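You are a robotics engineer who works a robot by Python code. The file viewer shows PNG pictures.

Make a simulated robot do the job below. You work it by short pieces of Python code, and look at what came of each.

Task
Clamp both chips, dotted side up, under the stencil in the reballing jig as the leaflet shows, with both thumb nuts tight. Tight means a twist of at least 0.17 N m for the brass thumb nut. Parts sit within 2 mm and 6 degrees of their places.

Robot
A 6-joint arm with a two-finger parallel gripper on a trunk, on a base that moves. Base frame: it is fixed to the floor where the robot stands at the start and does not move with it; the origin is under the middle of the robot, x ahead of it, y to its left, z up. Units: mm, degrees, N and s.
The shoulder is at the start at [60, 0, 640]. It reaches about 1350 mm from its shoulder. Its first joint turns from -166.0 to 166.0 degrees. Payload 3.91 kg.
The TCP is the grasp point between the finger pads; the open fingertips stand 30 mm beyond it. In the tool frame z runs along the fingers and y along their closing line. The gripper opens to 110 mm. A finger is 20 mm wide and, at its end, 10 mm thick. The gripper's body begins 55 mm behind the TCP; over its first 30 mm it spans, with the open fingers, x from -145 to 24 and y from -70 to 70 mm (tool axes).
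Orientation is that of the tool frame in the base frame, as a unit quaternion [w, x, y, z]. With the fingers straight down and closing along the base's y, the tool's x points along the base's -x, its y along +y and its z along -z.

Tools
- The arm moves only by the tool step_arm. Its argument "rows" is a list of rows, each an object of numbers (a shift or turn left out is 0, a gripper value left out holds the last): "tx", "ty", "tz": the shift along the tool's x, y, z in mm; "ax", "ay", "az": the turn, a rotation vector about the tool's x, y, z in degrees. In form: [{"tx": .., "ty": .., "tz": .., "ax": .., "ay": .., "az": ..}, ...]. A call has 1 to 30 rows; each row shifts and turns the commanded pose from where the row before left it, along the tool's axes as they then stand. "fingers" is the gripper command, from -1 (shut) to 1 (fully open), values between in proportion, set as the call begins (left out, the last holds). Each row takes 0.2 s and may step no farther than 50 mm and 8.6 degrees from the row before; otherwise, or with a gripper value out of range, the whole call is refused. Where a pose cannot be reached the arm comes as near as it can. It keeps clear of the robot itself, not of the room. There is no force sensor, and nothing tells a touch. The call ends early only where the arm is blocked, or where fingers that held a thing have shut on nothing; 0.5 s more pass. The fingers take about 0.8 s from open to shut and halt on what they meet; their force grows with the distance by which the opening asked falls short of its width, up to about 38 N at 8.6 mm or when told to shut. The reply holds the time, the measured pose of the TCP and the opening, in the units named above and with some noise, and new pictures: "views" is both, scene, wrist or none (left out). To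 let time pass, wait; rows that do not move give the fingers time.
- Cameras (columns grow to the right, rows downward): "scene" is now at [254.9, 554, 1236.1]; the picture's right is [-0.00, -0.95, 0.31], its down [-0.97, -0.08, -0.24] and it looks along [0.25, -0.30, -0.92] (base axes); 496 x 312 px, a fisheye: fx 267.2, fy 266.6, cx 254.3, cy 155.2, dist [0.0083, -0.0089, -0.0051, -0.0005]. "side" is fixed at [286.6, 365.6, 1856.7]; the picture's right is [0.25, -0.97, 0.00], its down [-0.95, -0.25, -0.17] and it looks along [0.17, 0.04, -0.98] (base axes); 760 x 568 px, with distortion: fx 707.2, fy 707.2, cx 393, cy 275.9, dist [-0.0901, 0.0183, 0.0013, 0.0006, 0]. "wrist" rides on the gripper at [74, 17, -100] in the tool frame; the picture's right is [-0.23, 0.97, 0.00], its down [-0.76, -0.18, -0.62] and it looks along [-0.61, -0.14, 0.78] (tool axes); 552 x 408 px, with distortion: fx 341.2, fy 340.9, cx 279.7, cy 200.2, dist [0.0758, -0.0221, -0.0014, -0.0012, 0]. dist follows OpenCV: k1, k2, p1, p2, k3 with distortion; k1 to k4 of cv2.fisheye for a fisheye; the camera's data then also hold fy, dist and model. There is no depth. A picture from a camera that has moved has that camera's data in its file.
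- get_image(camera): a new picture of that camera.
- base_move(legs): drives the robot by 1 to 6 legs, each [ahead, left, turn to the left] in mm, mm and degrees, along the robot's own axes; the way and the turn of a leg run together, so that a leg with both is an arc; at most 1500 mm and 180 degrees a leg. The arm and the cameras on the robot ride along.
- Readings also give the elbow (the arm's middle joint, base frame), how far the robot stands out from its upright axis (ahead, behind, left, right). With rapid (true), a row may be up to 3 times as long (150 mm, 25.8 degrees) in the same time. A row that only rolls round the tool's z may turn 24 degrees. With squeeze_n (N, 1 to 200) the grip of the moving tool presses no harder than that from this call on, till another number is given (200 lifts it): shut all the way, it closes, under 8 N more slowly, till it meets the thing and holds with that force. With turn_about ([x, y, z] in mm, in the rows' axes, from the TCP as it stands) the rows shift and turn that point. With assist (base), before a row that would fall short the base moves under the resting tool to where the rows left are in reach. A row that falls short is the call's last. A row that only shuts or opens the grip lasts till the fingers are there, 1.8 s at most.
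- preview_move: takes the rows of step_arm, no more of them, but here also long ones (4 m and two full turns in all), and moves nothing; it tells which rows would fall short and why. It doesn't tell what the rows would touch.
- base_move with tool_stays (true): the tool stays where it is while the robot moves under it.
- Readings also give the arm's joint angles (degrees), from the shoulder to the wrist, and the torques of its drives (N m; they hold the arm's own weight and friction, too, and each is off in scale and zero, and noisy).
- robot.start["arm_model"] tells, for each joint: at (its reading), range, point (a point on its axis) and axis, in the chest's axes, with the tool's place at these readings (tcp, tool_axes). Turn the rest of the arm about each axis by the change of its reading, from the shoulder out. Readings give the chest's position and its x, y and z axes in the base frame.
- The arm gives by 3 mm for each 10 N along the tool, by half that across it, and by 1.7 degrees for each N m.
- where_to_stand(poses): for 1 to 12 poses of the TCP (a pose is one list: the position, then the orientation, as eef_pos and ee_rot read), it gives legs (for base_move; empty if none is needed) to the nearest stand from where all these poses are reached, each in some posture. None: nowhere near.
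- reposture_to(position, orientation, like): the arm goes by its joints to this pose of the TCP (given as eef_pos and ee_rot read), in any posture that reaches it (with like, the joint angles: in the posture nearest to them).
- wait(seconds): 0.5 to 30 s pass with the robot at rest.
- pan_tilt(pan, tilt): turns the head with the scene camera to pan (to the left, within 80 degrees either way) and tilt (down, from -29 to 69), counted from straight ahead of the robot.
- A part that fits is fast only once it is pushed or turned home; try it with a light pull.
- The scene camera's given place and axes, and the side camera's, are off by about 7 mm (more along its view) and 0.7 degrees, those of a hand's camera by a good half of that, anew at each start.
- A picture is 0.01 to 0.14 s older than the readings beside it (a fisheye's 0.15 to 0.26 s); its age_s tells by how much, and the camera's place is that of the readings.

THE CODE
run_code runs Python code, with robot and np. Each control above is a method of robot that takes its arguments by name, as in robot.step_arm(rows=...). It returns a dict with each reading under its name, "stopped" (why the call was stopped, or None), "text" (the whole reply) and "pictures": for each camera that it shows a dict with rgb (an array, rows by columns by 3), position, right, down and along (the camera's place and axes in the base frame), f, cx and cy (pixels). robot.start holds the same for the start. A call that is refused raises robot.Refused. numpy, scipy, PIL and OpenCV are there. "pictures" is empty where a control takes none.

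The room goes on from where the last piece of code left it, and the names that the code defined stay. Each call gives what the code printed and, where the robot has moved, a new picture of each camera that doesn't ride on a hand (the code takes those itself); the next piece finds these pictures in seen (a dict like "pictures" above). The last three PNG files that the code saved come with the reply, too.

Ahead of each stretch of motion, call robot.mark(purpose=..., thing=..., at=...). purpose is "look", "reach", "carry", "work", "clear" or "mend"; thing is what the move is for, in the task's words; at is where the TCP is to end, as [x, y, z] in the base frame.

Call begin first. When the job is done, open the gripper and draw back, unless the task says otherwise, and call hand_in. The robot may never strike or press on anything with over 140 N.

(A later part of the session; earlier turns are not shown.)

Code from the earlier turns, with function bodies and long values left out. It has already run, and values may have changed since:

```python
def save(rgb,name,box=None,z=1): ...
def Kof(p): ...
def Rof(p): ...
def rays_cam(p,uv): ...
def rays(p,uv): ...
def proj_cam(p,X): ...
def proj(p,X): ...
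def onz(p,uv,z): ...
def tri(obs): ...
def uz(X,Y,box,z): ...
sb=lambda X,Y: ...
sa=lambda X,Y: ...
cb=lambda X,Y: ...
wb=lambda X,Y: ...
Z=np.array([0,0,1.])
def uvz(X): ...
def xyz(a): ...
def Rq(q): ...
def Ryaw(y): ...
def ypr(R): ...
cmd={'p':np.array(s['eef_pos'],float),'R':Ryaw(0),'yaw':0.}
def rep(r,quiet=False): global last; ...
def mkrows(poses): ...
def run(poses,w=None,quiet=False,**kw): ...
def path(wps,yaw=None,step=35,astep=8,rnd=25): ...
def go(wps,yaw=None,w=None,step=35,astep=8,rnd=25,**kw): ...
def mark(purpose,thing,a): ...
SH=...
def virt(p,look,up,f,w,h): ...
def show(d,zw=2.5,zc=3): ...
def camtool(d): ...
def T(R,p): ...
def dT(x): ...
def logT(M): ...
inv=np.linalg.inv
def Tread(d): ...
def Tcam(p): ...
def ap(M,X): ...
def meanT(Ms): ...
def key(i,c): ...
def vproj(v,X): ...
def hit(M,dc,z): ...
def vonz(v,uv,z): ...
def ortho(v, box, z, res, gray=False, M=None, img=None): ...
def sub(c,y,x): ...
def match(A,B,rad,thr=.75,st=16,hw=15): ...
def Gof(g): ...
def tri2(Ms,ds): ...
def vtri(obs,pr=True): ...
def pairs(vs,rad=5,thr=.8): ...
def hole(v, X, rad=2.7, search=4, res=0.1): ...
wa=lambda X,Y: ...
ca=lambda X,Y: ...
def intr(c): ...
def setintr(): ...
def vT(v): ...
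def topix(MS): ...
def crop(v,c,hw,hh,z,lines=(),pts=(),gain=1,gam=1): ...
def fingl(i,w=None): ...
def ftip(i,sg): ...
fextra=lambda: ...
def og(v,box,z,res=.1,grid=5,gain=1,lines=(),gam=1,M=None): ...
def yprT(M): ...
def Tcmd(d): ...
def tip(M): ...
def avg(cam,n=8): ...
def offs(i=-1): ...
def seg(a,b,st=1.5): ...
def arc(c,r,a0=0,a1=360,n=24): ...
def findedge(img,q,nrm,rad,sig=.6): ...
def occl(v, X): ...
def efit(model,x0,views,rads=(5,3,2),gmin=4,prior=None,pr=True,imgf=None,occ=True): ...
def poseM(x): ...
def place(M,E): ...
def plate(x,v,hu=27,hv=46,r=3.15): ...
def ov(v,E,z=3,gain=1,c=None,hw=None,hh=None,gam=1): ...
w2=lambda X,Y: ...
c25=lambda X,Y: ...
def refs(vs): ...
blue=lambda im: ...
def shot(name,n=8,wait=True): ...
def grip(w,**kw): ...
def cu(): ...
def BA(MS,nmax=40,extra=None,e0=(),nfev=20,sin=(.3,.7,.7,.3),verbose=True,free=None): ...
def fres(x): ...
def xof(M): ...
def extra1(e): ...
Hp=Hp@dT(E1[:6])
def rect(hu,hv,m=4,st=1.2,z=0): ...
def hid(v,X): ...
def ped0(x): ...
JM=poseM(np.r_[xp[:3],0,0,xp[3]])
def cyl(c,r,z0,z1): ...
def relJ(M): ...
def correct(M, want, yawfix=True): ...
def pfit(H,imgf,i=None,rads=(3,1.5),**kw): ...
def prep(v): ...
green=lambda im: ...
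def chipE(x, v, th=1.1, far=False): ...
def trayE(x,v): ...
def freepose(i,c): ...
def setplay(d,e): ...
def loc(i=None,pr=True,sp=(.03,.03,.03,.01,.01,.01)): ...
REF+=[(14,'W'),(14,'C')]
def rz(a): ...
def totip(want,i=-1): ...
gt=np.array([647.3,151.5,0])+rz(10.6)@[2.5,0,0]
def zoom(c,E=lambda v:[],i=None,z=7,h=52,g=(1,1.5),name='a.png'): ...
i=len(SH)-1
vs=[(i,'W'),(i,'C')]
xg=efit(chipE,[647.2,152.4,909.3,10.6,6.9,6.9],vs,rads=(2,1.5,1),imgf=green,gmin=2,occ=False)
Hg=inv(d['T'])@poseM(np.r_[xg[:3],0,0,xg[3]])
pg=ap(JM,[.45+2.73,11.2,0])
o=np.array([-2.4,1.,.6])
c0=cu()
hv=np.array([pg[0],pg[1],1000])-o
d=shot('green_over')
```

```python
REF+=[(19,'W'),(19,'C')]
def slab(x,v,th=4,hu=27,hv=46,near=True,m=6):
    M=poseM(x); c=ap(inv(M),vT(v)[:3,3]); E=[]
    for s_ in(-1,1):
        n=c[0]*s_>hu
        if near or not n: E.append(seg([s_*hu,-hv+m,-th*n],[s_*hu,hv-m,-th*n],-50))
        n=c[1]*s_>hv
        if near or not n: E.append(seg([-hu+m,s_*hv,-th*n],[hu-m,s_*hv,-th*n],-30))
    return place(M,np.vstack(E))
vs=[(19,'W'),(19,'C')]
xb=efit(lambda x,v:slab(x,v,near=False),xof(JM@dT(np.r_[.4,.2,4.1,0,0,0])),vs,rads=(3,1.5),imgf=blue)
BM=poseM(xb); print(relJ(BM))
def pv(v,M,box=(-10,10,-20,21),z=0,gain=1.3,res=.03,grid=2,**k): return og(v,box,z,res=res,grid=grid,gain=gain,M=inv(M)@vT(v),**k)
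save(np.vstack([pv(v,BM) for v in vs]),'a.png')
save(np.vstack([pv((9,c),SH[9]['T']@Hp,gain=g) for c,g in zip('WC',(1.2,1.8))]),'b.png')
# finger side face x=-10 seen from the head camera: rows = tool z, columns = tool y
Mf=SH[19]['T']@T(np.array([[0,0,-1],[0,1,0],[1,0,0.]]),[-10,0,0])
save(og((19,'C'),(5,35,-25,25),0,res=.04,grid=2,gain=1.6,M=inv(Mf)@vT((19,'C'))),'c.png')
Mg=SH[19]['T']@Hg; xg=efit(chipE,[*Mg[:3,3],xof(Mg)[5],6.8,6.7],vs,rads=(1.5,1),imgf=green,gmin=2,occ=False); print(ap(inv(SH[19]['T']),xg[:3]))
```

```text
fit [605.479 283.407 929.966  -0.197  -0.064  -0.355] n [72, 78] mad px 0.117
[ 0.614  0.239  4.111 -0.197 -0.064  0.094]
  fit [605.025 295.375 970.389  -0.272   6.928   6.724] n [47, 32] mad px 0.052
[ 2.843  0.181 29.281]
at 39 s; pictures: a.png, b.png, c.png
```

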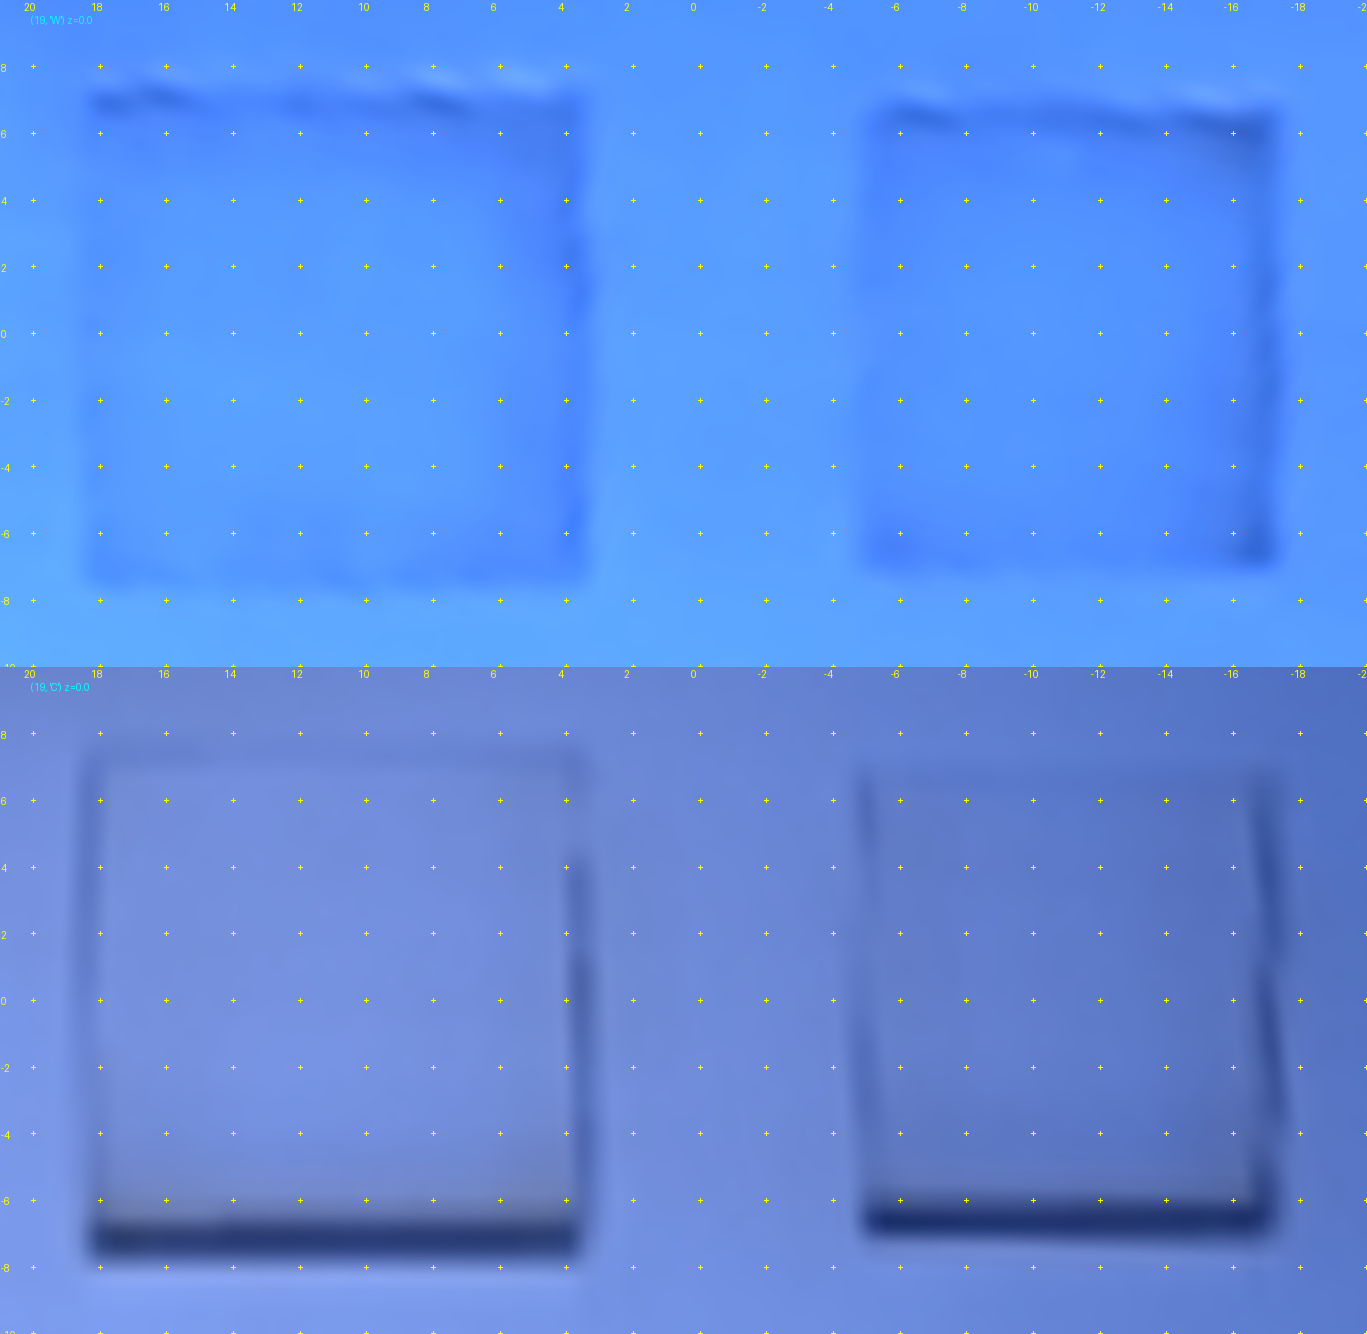

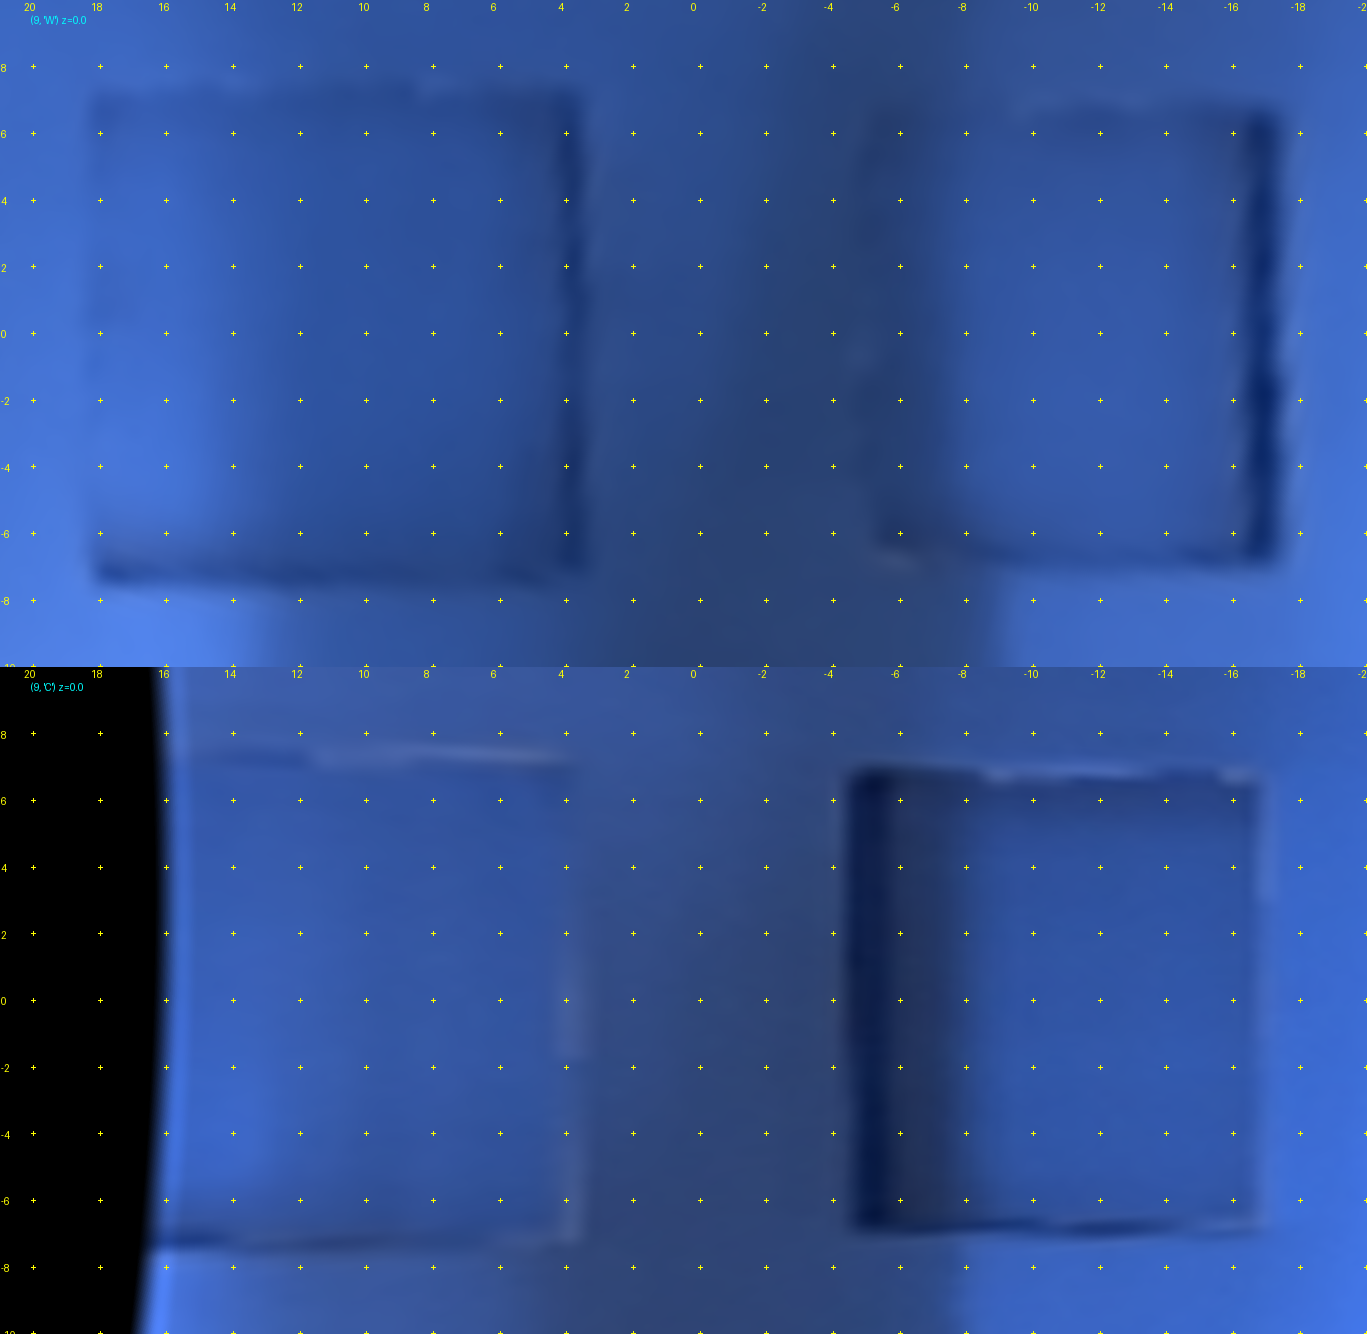

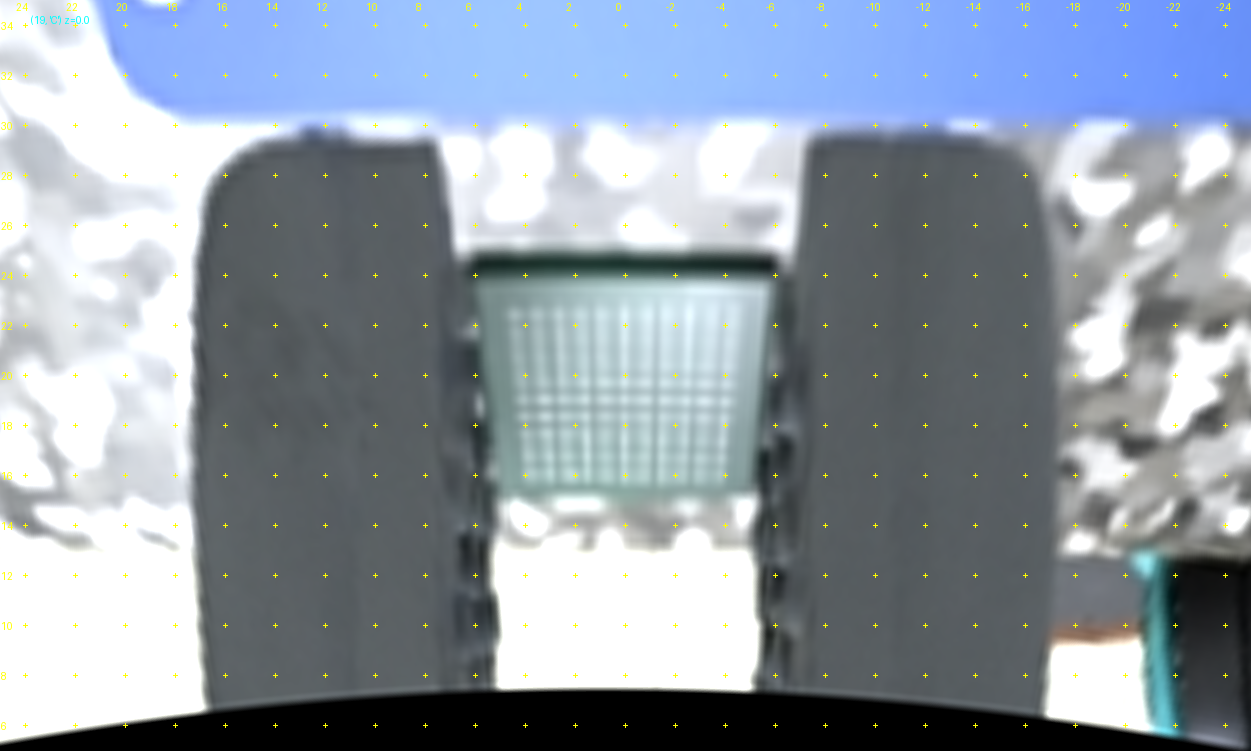

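```python
Mf=SH[14]['T']@T(np.array([[0,0,-1],[0,1,0],[1,0,0.]]),[10,0,0])
save(og((14,'W'),(-15,35,-32,32),0,res=.06,grid=4,gain=1.1,M=inv(Mf)@vT((14,'W'))),'c.png')
sh=hit(inv(Mf)@vT((14,'W')),rays_cam(SH[14]['W'],[wa(878,388),wa(845,386),wa(521,454)]),0); print(sh)
PG=np.array([-.05,10.88,0]); PB=np.array([-.05,-11.08,0])
Hg=inv(SH[19]['T'])@poseM(np.r_[xg[:3],0,0,xg[3]]); Hg[:3,3]=[2.78,.08,29.38]
def relB(M): return xof(inv(BM)@M)
def corrB(M,want):
    e=relB(M); return cu()+ap(BM,want)-M[:3,3], cmd['yaw']-e[5]
print(relB(SH[19]['T']@Hg)-np.r_[PG,0,0,0])
for i in range(8,20): print(i,SH[i]['name'],uvz(SH[i]['cp']-SH[i-1]['cp']),offs(i))
```

```text
[[ -0.667  26.263   0.   ]
 [  1.504  22.072   0.   ]
 [  0.63  -25.429   0.   ]]
[-0.369  0.845 40.365  0.197  0.064  0.083]
8 carry_mid [ 31.734 -83.684  83.656] [-2.353  1.504  1.036]
9 jig_hover [ 26.4 -69.2   0. ] [-2.188  0.712  1.54 ]
10 blue_above [  0.316   0.527 -50.644] [-2.959  0.255  0.213]
11 blue_on [ 0.772  0.458 -8.172] [-2.441  0.75   1.764]
12 blue_down [ -0.45  -0.4  -16.9 ] [-1.972  0.911  2.277]
13 blue_down2 [-0.3 -0.1 -2. ] [-1.67   1.012  4.16 ]
14 green_hover [  45.462 -131.385   36.716] [-2.411  1.021  0.565]
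15 green_low [ -0.232  -0.462 -43.065] [-1.533  0.214  0.831]
16 green_touch [-0.728  0.658 -3.616] [-1.782  1.323  1.345]
17 green_touch2 [-0.   -0.   -0.55] [-1.828  1.244  1.871]
18 green_grip [-0.  -0.   0.6] [-2.327  0.727  1.289]
19 green_over [-40.909 141.752  62.031] [-2.663  1.835  0.27 ]
at 39 s; pictures: c.png
```

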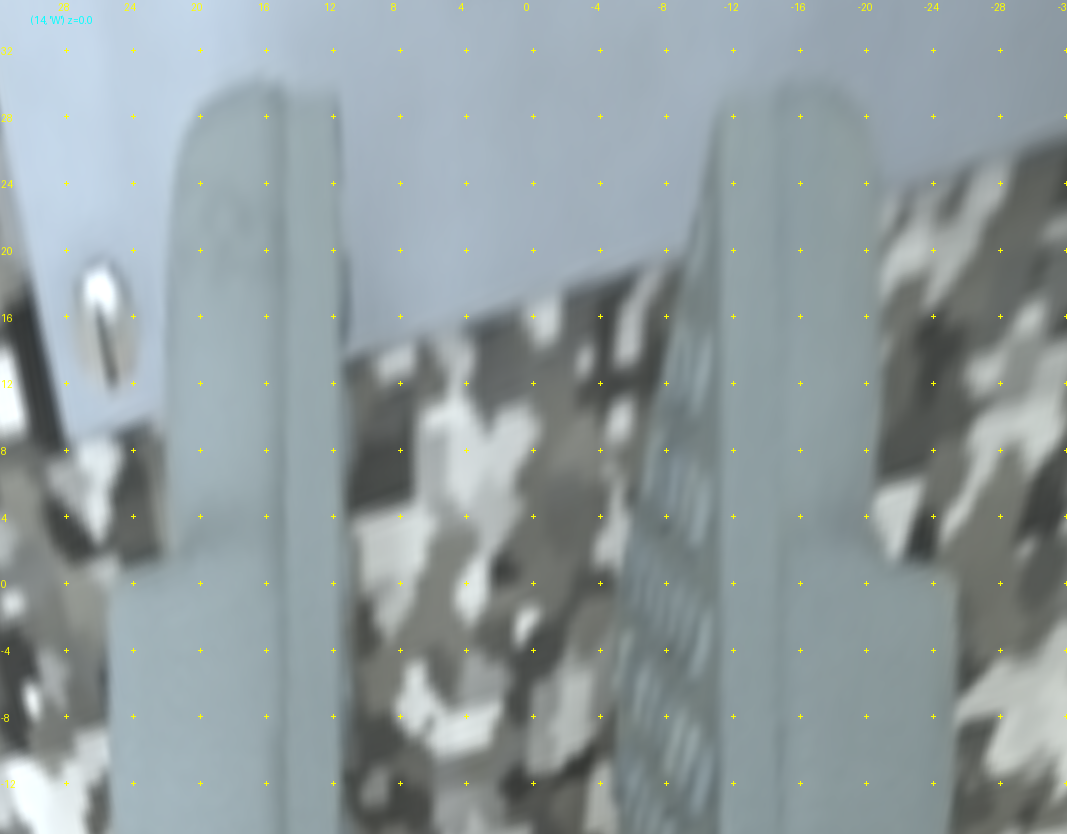

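```python
p1,y1=corrB(SH[19]['T']@Hg,PG+[-.1,.35,3.3])
go([p1+[0,0,10],p1],yaw=y1,step=10,rnd=5)
d=shot('green_2mm'); loc(); print(relB(d['T']@Hg)-np.r_[PG,0,0,0])
def chipview(H,name='a.png',i=None,box=(-11,11,0,22),g=(1.2,1.6)):
    i=len(SH)-1 if i is None else i
    save(np.hstack([pv((i,c),BM,box=box,gain=gg,res=.032) for c,gg in zip('WC',g)]),name)
chipview(Hg)
```

```text
t 40.3 stop None uvz [608.975 293.846 963.4  ] err [-1.862  1.122  1.063] ypr [15.174 -0.082  0.243] w 13.3
   q [-44.8, 3.4, 0.0, 97.4, 0.2, 79.0, 29.6] tau [-0.05, -29.83, -0.81, -24.78, -0.09, -0.11, -0.15]
t 40.8 stop None uvz [609.211 293.573 963.   ] err [-1.627  0.849  0.663] ypr [15.174 -0.082  0.243] w 13.3
   q [-44.8, 3.4, 0.0, 97.5, 0.2, 78.9, 29.6] tau [-0.81, -30.35, -1.18, -24.69, -0.12, 0.05, -0.07]
shot 20 green_2mm
loc px 0.036 {'W': 1634, 'C': 1307} tip [609.083 293.266 932.782] ypr [15.258  0.035  0.088] tip-cmd [-1.754  0.542  0.445] vs reading [-0.146 -0.353 -0.218] play [ 0.024  0.056  0.1   -0.023  0.02  -0.01 ]
[ 0.816 -0.938  3.468  0.189  0.049  0.083]
at 41 s; pictures: scene, side, a.png
```

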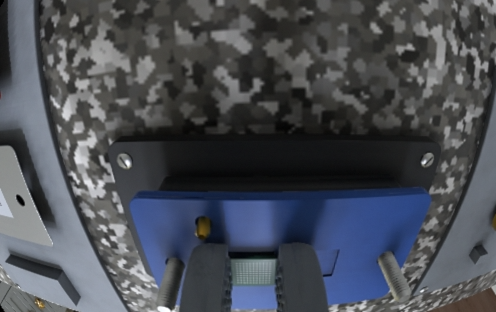

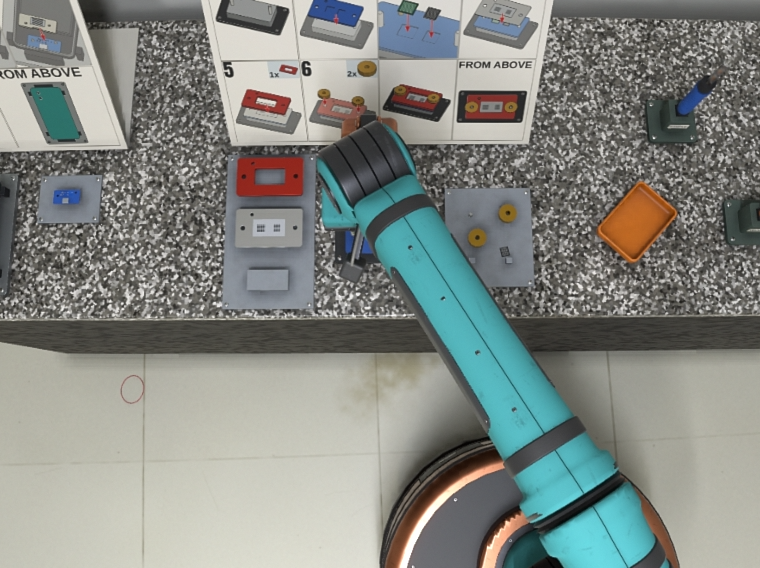

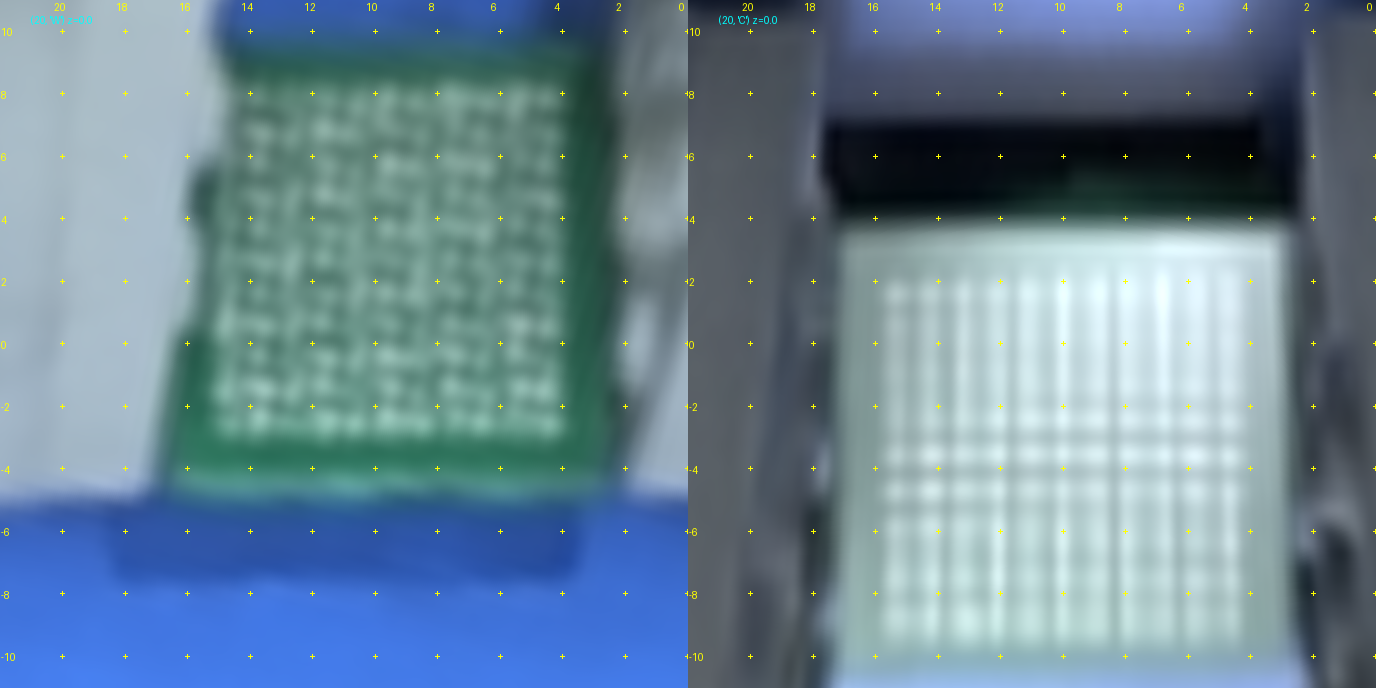

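```python
def rt(p=None):
    p=cu() if p is None else p; r=p-uvz([61,1,0]); r[2]=0; r/=np.linalg.norm(r); return r,np.cross(Z,r)
def nudge(dr,dt,dz,n=3,dyaw=0,**kw):
    r,t=rt(); c0=cu(); dl=r*dr+t*dt+Z*dz; y=cmd['yaw']
    out=run([(xyz(c0+dl*(k+1)/n),Ryaw(y+dyaw*(k+1)/n)) for k in range(n)],quiet=True,**kw); cmd['yaw']=y+dyaw; return out
def err(H,P,Mref=None):
    Mref=BM if Mref is None else Mref
    M=SH[-1]['T']@H; e=M[:3,3]-ap(Mref,P); r,t=rt(); print('err uvz',e,'r,t %.2f %.2f'%(e@r,e@t),'ang',xof(inv(Mref)@M)[3:],'offs r,t %.2f %.2f'%(offs()@r,offs()@t)); return e@r,e@t,e[2]
err(Hg,PG)
nudge(-.15,.3,-1.0)
d=shot('green_1mm'); loc(); err(Hg,PG)
```

```text
err uvz [ 0.807 -0.931  3.472] r,t 0.25 -1.21 ang [0.189 0.049 0.083] offs r,t -1.27 1.33
t 42.2 stop None uvz [608.596 291.356 962.8  ] err [-1.964 -1.556  1.463] ypr [15.174 -0.082  0.243] w 13.3
   q [-44.9, 3.4, 0.0, 97.6, 0.2, 78.8, 29.6] tau [-0.87, -30.13, -1.18, -25.08, -0.07, 0.0, -0.1]
shot 21 green_1mm
loc px 0.037 {'W': 1606, 'C': 1293} tip [608.393 293.609 931.82 ] ypr [15.258  0.028  0.085] tip-cmd [-2.167  0.697  0.483] vs reading [-0.217  2.208 -0.98 ] play [ 0.028  0.054  0.104 -0.025  0.019 -0.01 ]
err uvz [ 0.117 -0.587  2.511] r,t -0.18 -0.57 ang [0.186 0.057 0.083] offs r,t -1.55 1.67
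at 42 s; pictures: scene, side
```

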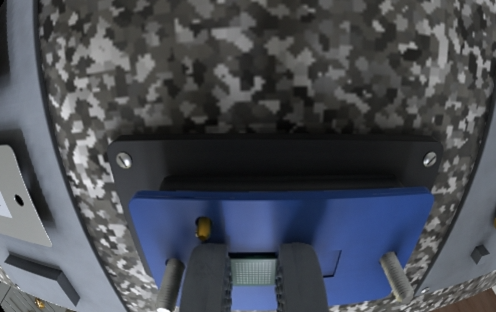

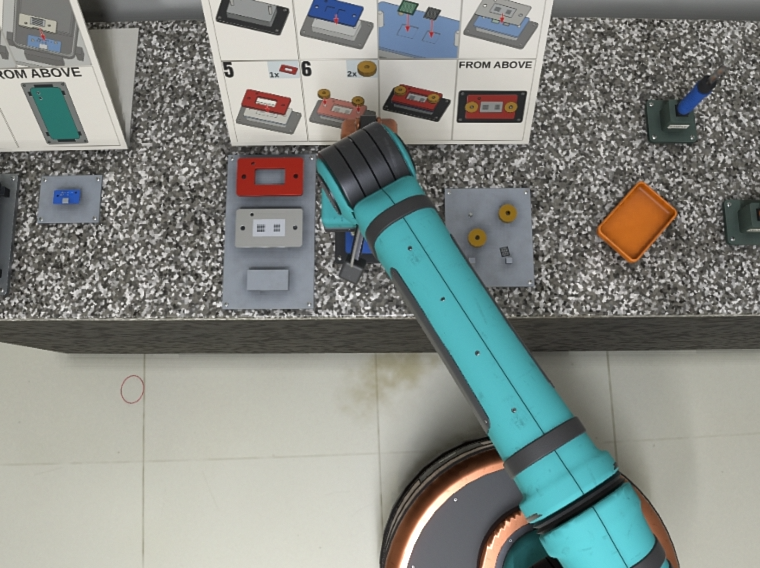

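```python
nudge(.1,.27,-1.0)
d=shot('green_0mm'); loc(); err(Hg,PG); chipview(Hg)
```

```text
t 43.7 stop None uvz [608.076 292.85  961.1  ] err [-2.439 -0.347  0.763] ypr [15.174 -0.082  0.243] w 13.3
   q [-44.9, 3.5, 0.0, 97.6, 0.2, 78.8, 29.7] tau [-0.22, -30.51, -0.71, -24.78, -0.01, -0.1, -0.07]
shot 22 green_0mm
loc px 0.036 {'W': 1608, 'C': 1285} tip [608.569 294.284 931.368] ypr [15.262  0.032  0.087] tip-cmd [-1.947  1.087  1.03 ] vs reading [0.476 1.388 0.268] play [ 0.026  0.057  0.108 -0.024  0.019 -0.008]
err uvz [0.293 0.087 2.058] r,t 0.30 -0.07 ang [0.188 0.052 0.087] offs r,t -1.17 1.90
at 44 s; pictures: scene, side, a.png
```

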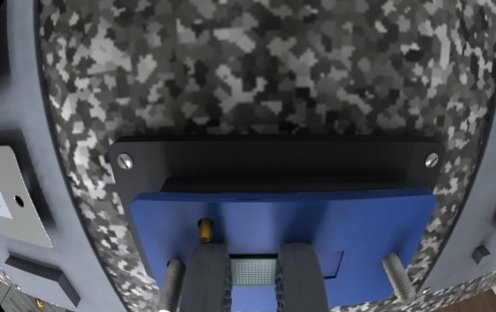

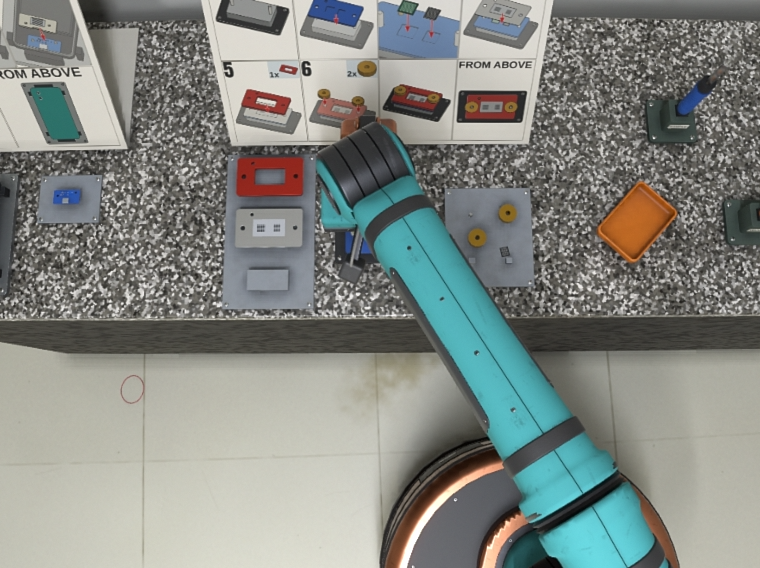

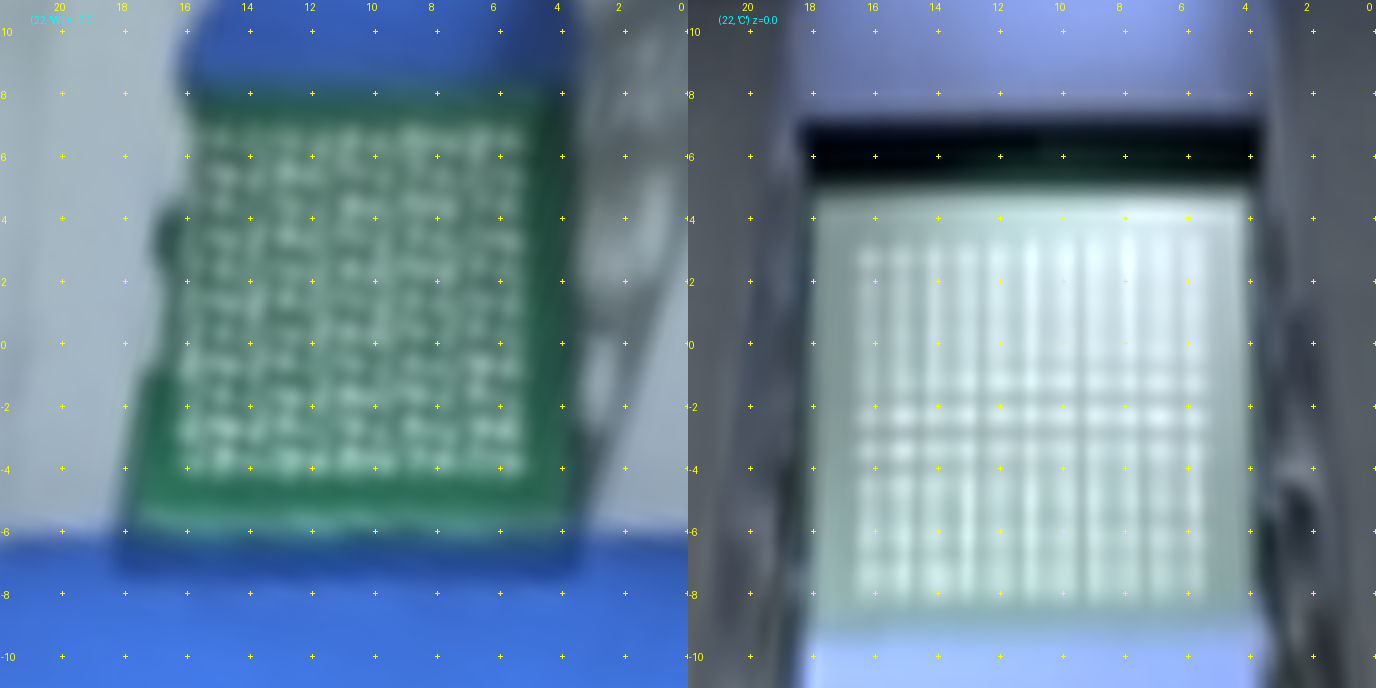

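```python
nudge(-.1,.03,-.55,n=2)
d=shot('green_0mm'); loc(); err(Hg,PG); chipview(Hg)
```

```text
t 44.6 stop None uvz [608.285 292.48  960.6  ] err [-2.129 -0.694  0.813] ypr [15.174 -0.082  0.243] w 13.3
   q [-44.9, 3.5, 0.0, 97.6, 0.2, 78.7, 29.6] tau [-0.72, -30.43, -0.8, -24.82, 0.06, -0.02, -0.06]
shot 23 green_0mm
loc px 0.036 {'W': 1597, 'C': 1276} tip [608.757 293.917 930.865] ypr [15.258  0.031  0.085] tip-cmd [-1.656  0.743  1.078] vs reading [0.456 1.392 0.265] play [ 0.029  0.06   0.106 -0.024  0.019 -0.009]
err uvz [ 0.481 -0.28   1.555] r,t 0.28 -0.48 ang [0.186 0.053 0.083] offs r,t -1.08 1.46
at 45 s; pictures: scene, side, a.png
```

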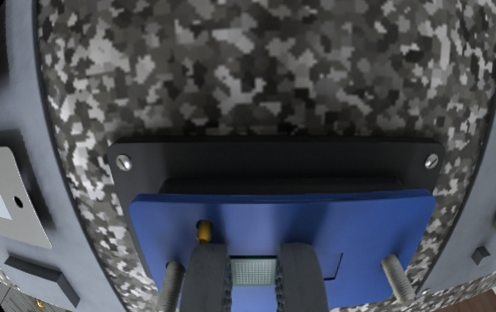

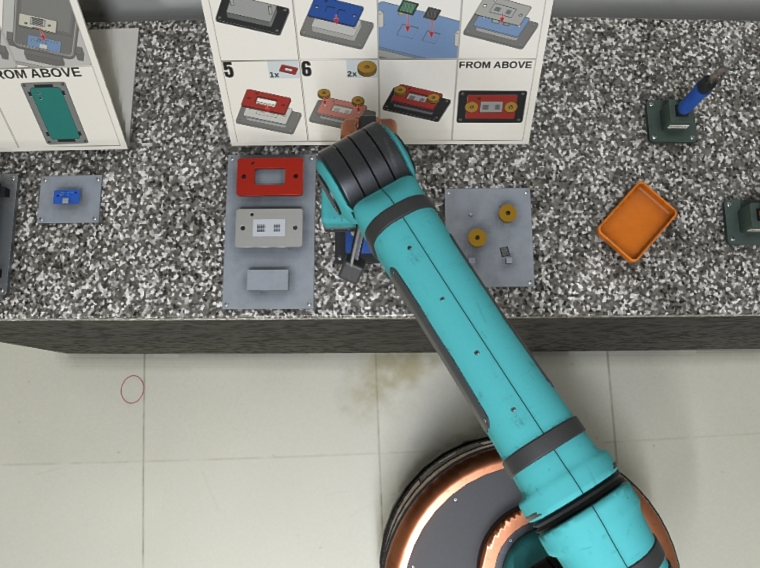

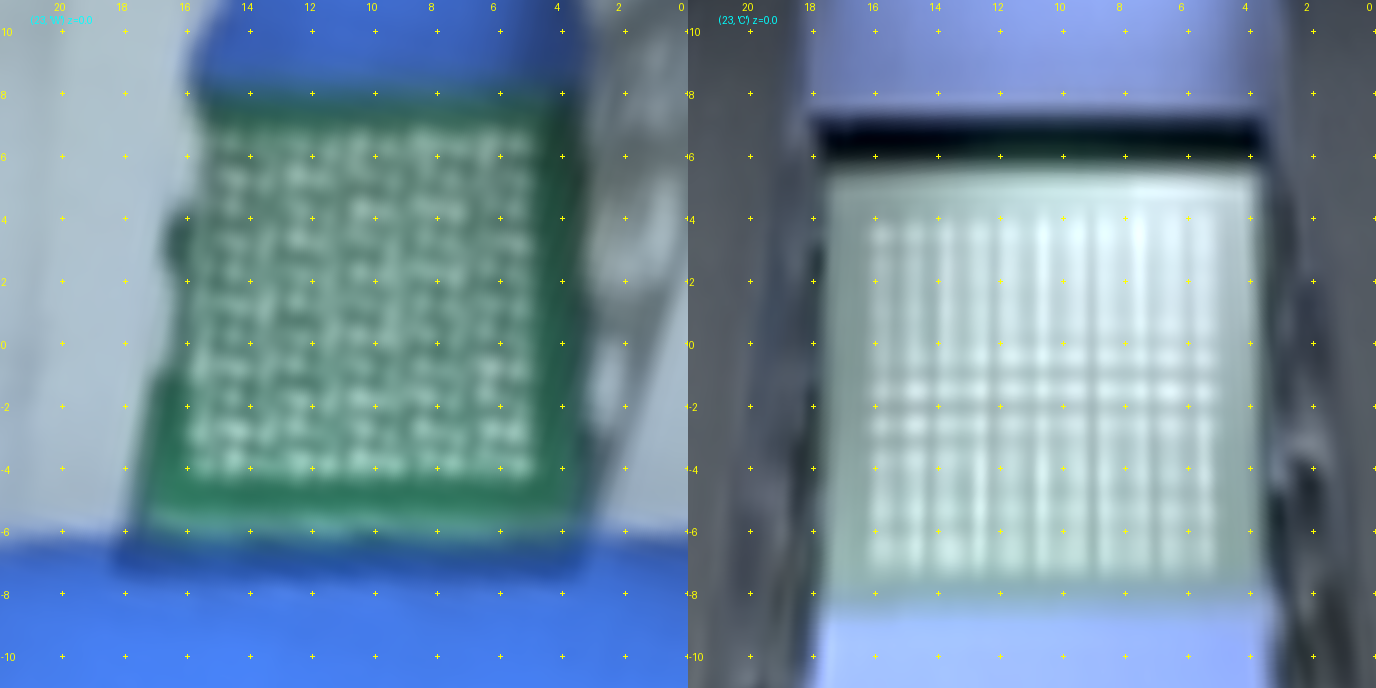

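```python
nudge(-.25,.3,.0,n=2)
d=shot('green_0mm'); loc(); err(Hg,PG); chipview(Hg)
```

```text
t 45.9 stop None uvz [607.46  294.369 961.3  ] err [-2.589  1.056  1.513] ypr [15.174 -0.082  0.243] w 13.3
   q [-45.0, 3.4, 0.0, 97.7, 0.2, 78.7, 29.7] tau [-0.1, -29.84, -1.16, -24.7, -0.04, 0.09, -0.05]
shot 24 green_0mm
loc px 0.036 {'W': 1542, 'C': 1239} tip [607.898 294.571 930.612] ypr [15.268  0.037  0.076] tip-cmd [-2.151  1.257  0.824] vs reading [ 0.419  0.161 -0.688] play [ 0.025  0.059  0.109 -0.023  0.017 -0.005]
err uvz [-0.378  0.373  1.302] r,t -0.15 0.51 ang [0.177 0.047 0.093] offs r,t -1.26 2.15
at 46 s; pictures: scene, side, a.png
```

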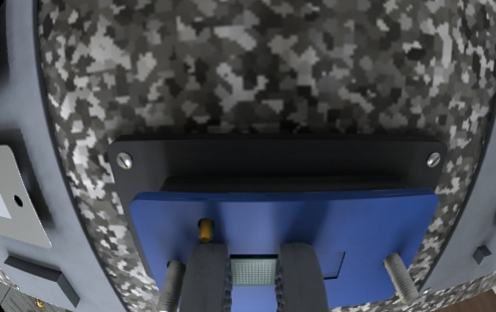

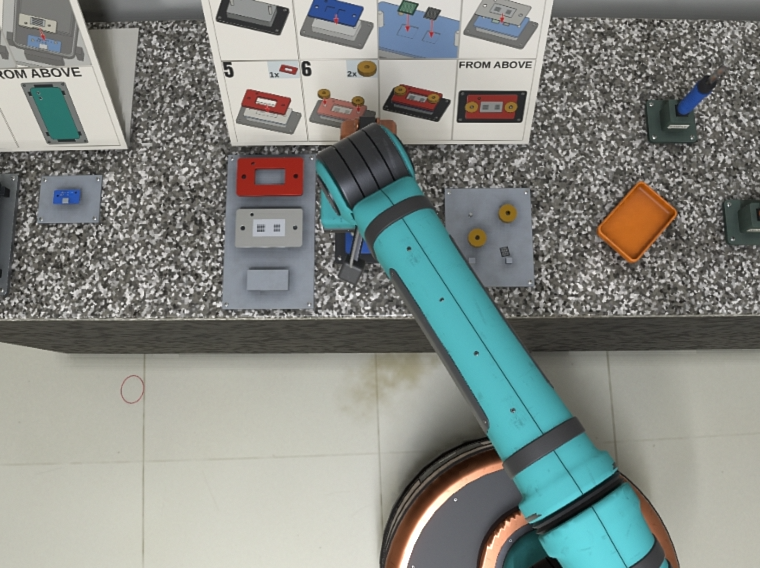

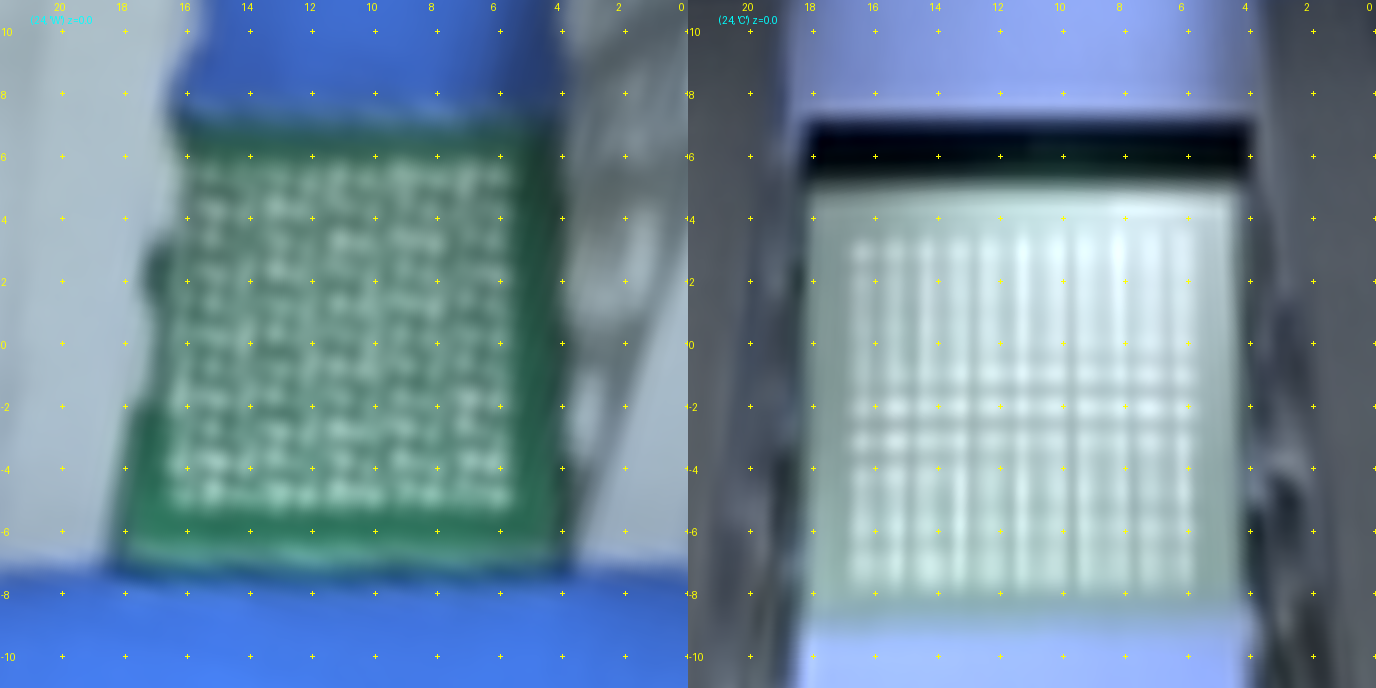

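```python
nudge(.1,-.13,0,n=1)
d=shot('green_0mm'); loc(); err(Hg,PG); chipview(Hg)
```

```text
t 46.6 stop None uvz [607.572 294.027 961.3  ] err [-2.627  0.778  1.513] ypr [15.174 -0.082  0.243] w 13.3
   q [-44.9, 3.4, 0.0, 97.7, 0.2, 78.7, 29.7] tau [-0.1, -28.9, -1.11, -24.39, -0.15, 0.01, -0.06]
shot 25 green_0mm
loc px 0.036 {'W': 1552, 'C': 1238} tip [608.013 294.309 930.601] ypr [15.262  0.032  0.084] tip-cmd [-2.187  1.059  0.814] vs reading [ 0.423  0.238 -0.699] play [ 0.027  0.061  0.106 -0.023  0.016 -0.006]
err uvz [-0.264  0.112  1.291] r,t -0.18 0.23 ang [0.185 0.052 0.087] offs r,t -1.39 1.99
at 47 s; pictures: scene, side, a.png
```

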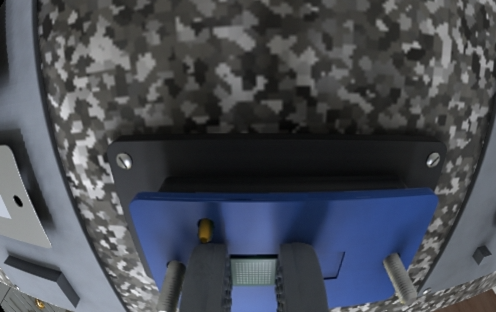

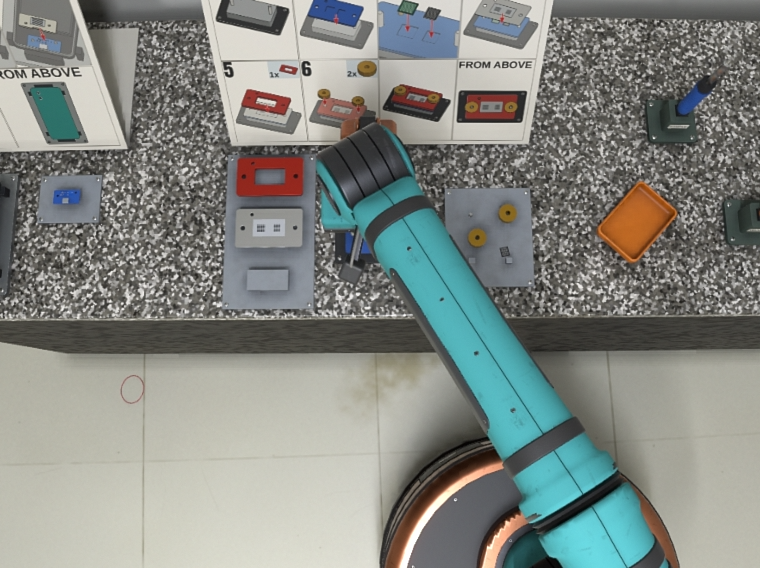

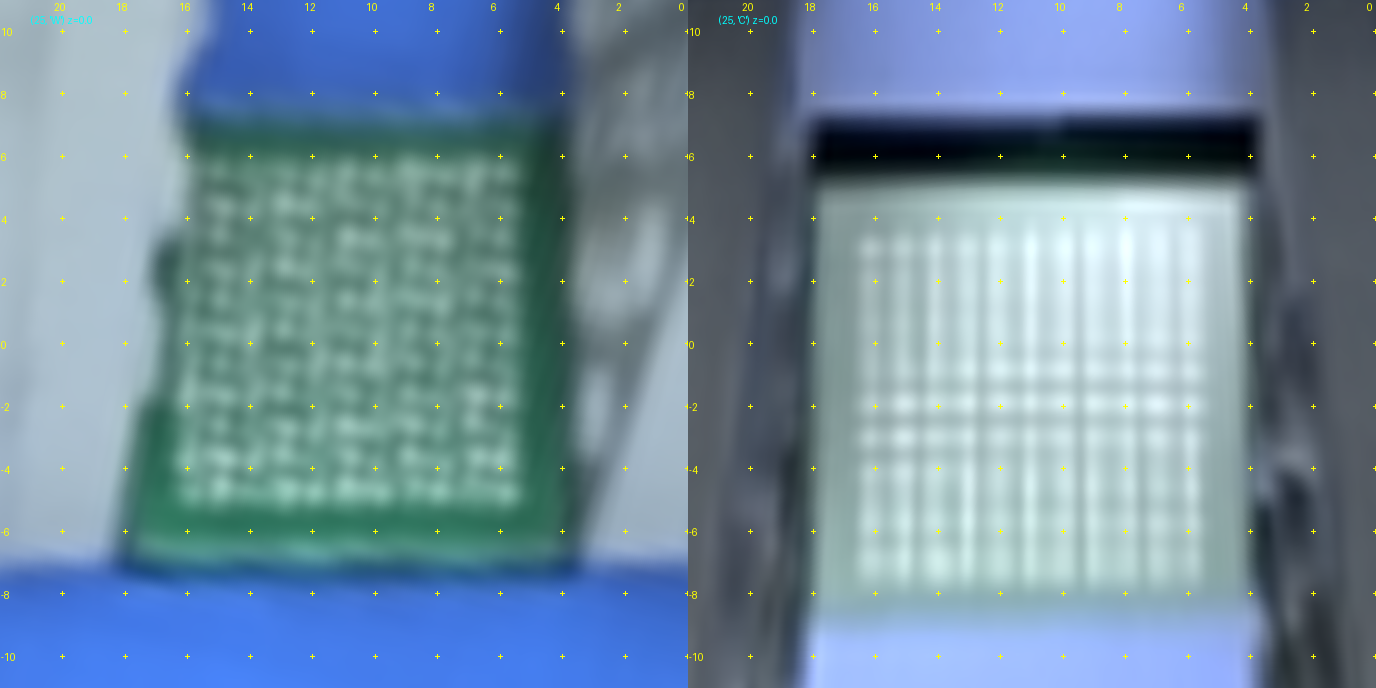

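```python
mark('clear','green chip',cu()+[0,0,35])
grip(17)
d=shot('green_rel'); loc(); chipview(Hg)
i=len(SH)-1; vs=[(i,'W'),(i,'C')]
x=efit(chipE,[*ap(BM,PG+[0,0,.3]),-.35,6.8,6.8],vs,rads=(2,1.5,1),imgf=green,gmin=2,occ=False); print(ap(inv(BM),x[:3])-PG)
zoom(ap(BM,PG),name='b.png')
```

```text
t 47.2 stop None uvz [607.615 293.808 961.3  ] err [-2.584  0.558  1.513] ypr [15.174 -0.211  0.145] w 16.9
   q [-44.9, 3.5, 0.0, 97.7, 0.2, 78.8, 29.7] tau [0.36, -28.77, -1.2, -24.02, -0.09, -0.07, -0.07]
t 47.7 stop None uvz [607.615 293.808 961.3  ] err [-2.584  0.558  1.513] ypr [15.174 -0.211  0.145] w 16.9
   q [-44.9, 3.5, 0.0, 97.7, 0.2, 78.8, 29.7] tau [-0.11, -29.12, -0.79, -24.02, -0.24, -0.12, -0.07]
shot 26 green_rel
loc px 0.036 {'W': 1529, 'C': 1239} tip [608.067 294.01  930.601] ypr [15.246 -0.062  0.03 ] tip-cmd [-2.132  0.76   0.814] vs reading [ 0.484  0.187 -0.699] play [ 0.03   0.041  0.101 -0.027  0.016 -0.007]
  fit [605.269 294.384 930.351  -0.222   6.684   6.932] n [56, 56] mad px 0.156
[-0.228  0.094  0.423]
at 48 s; pictures: scene, side, a.png, b.png
```

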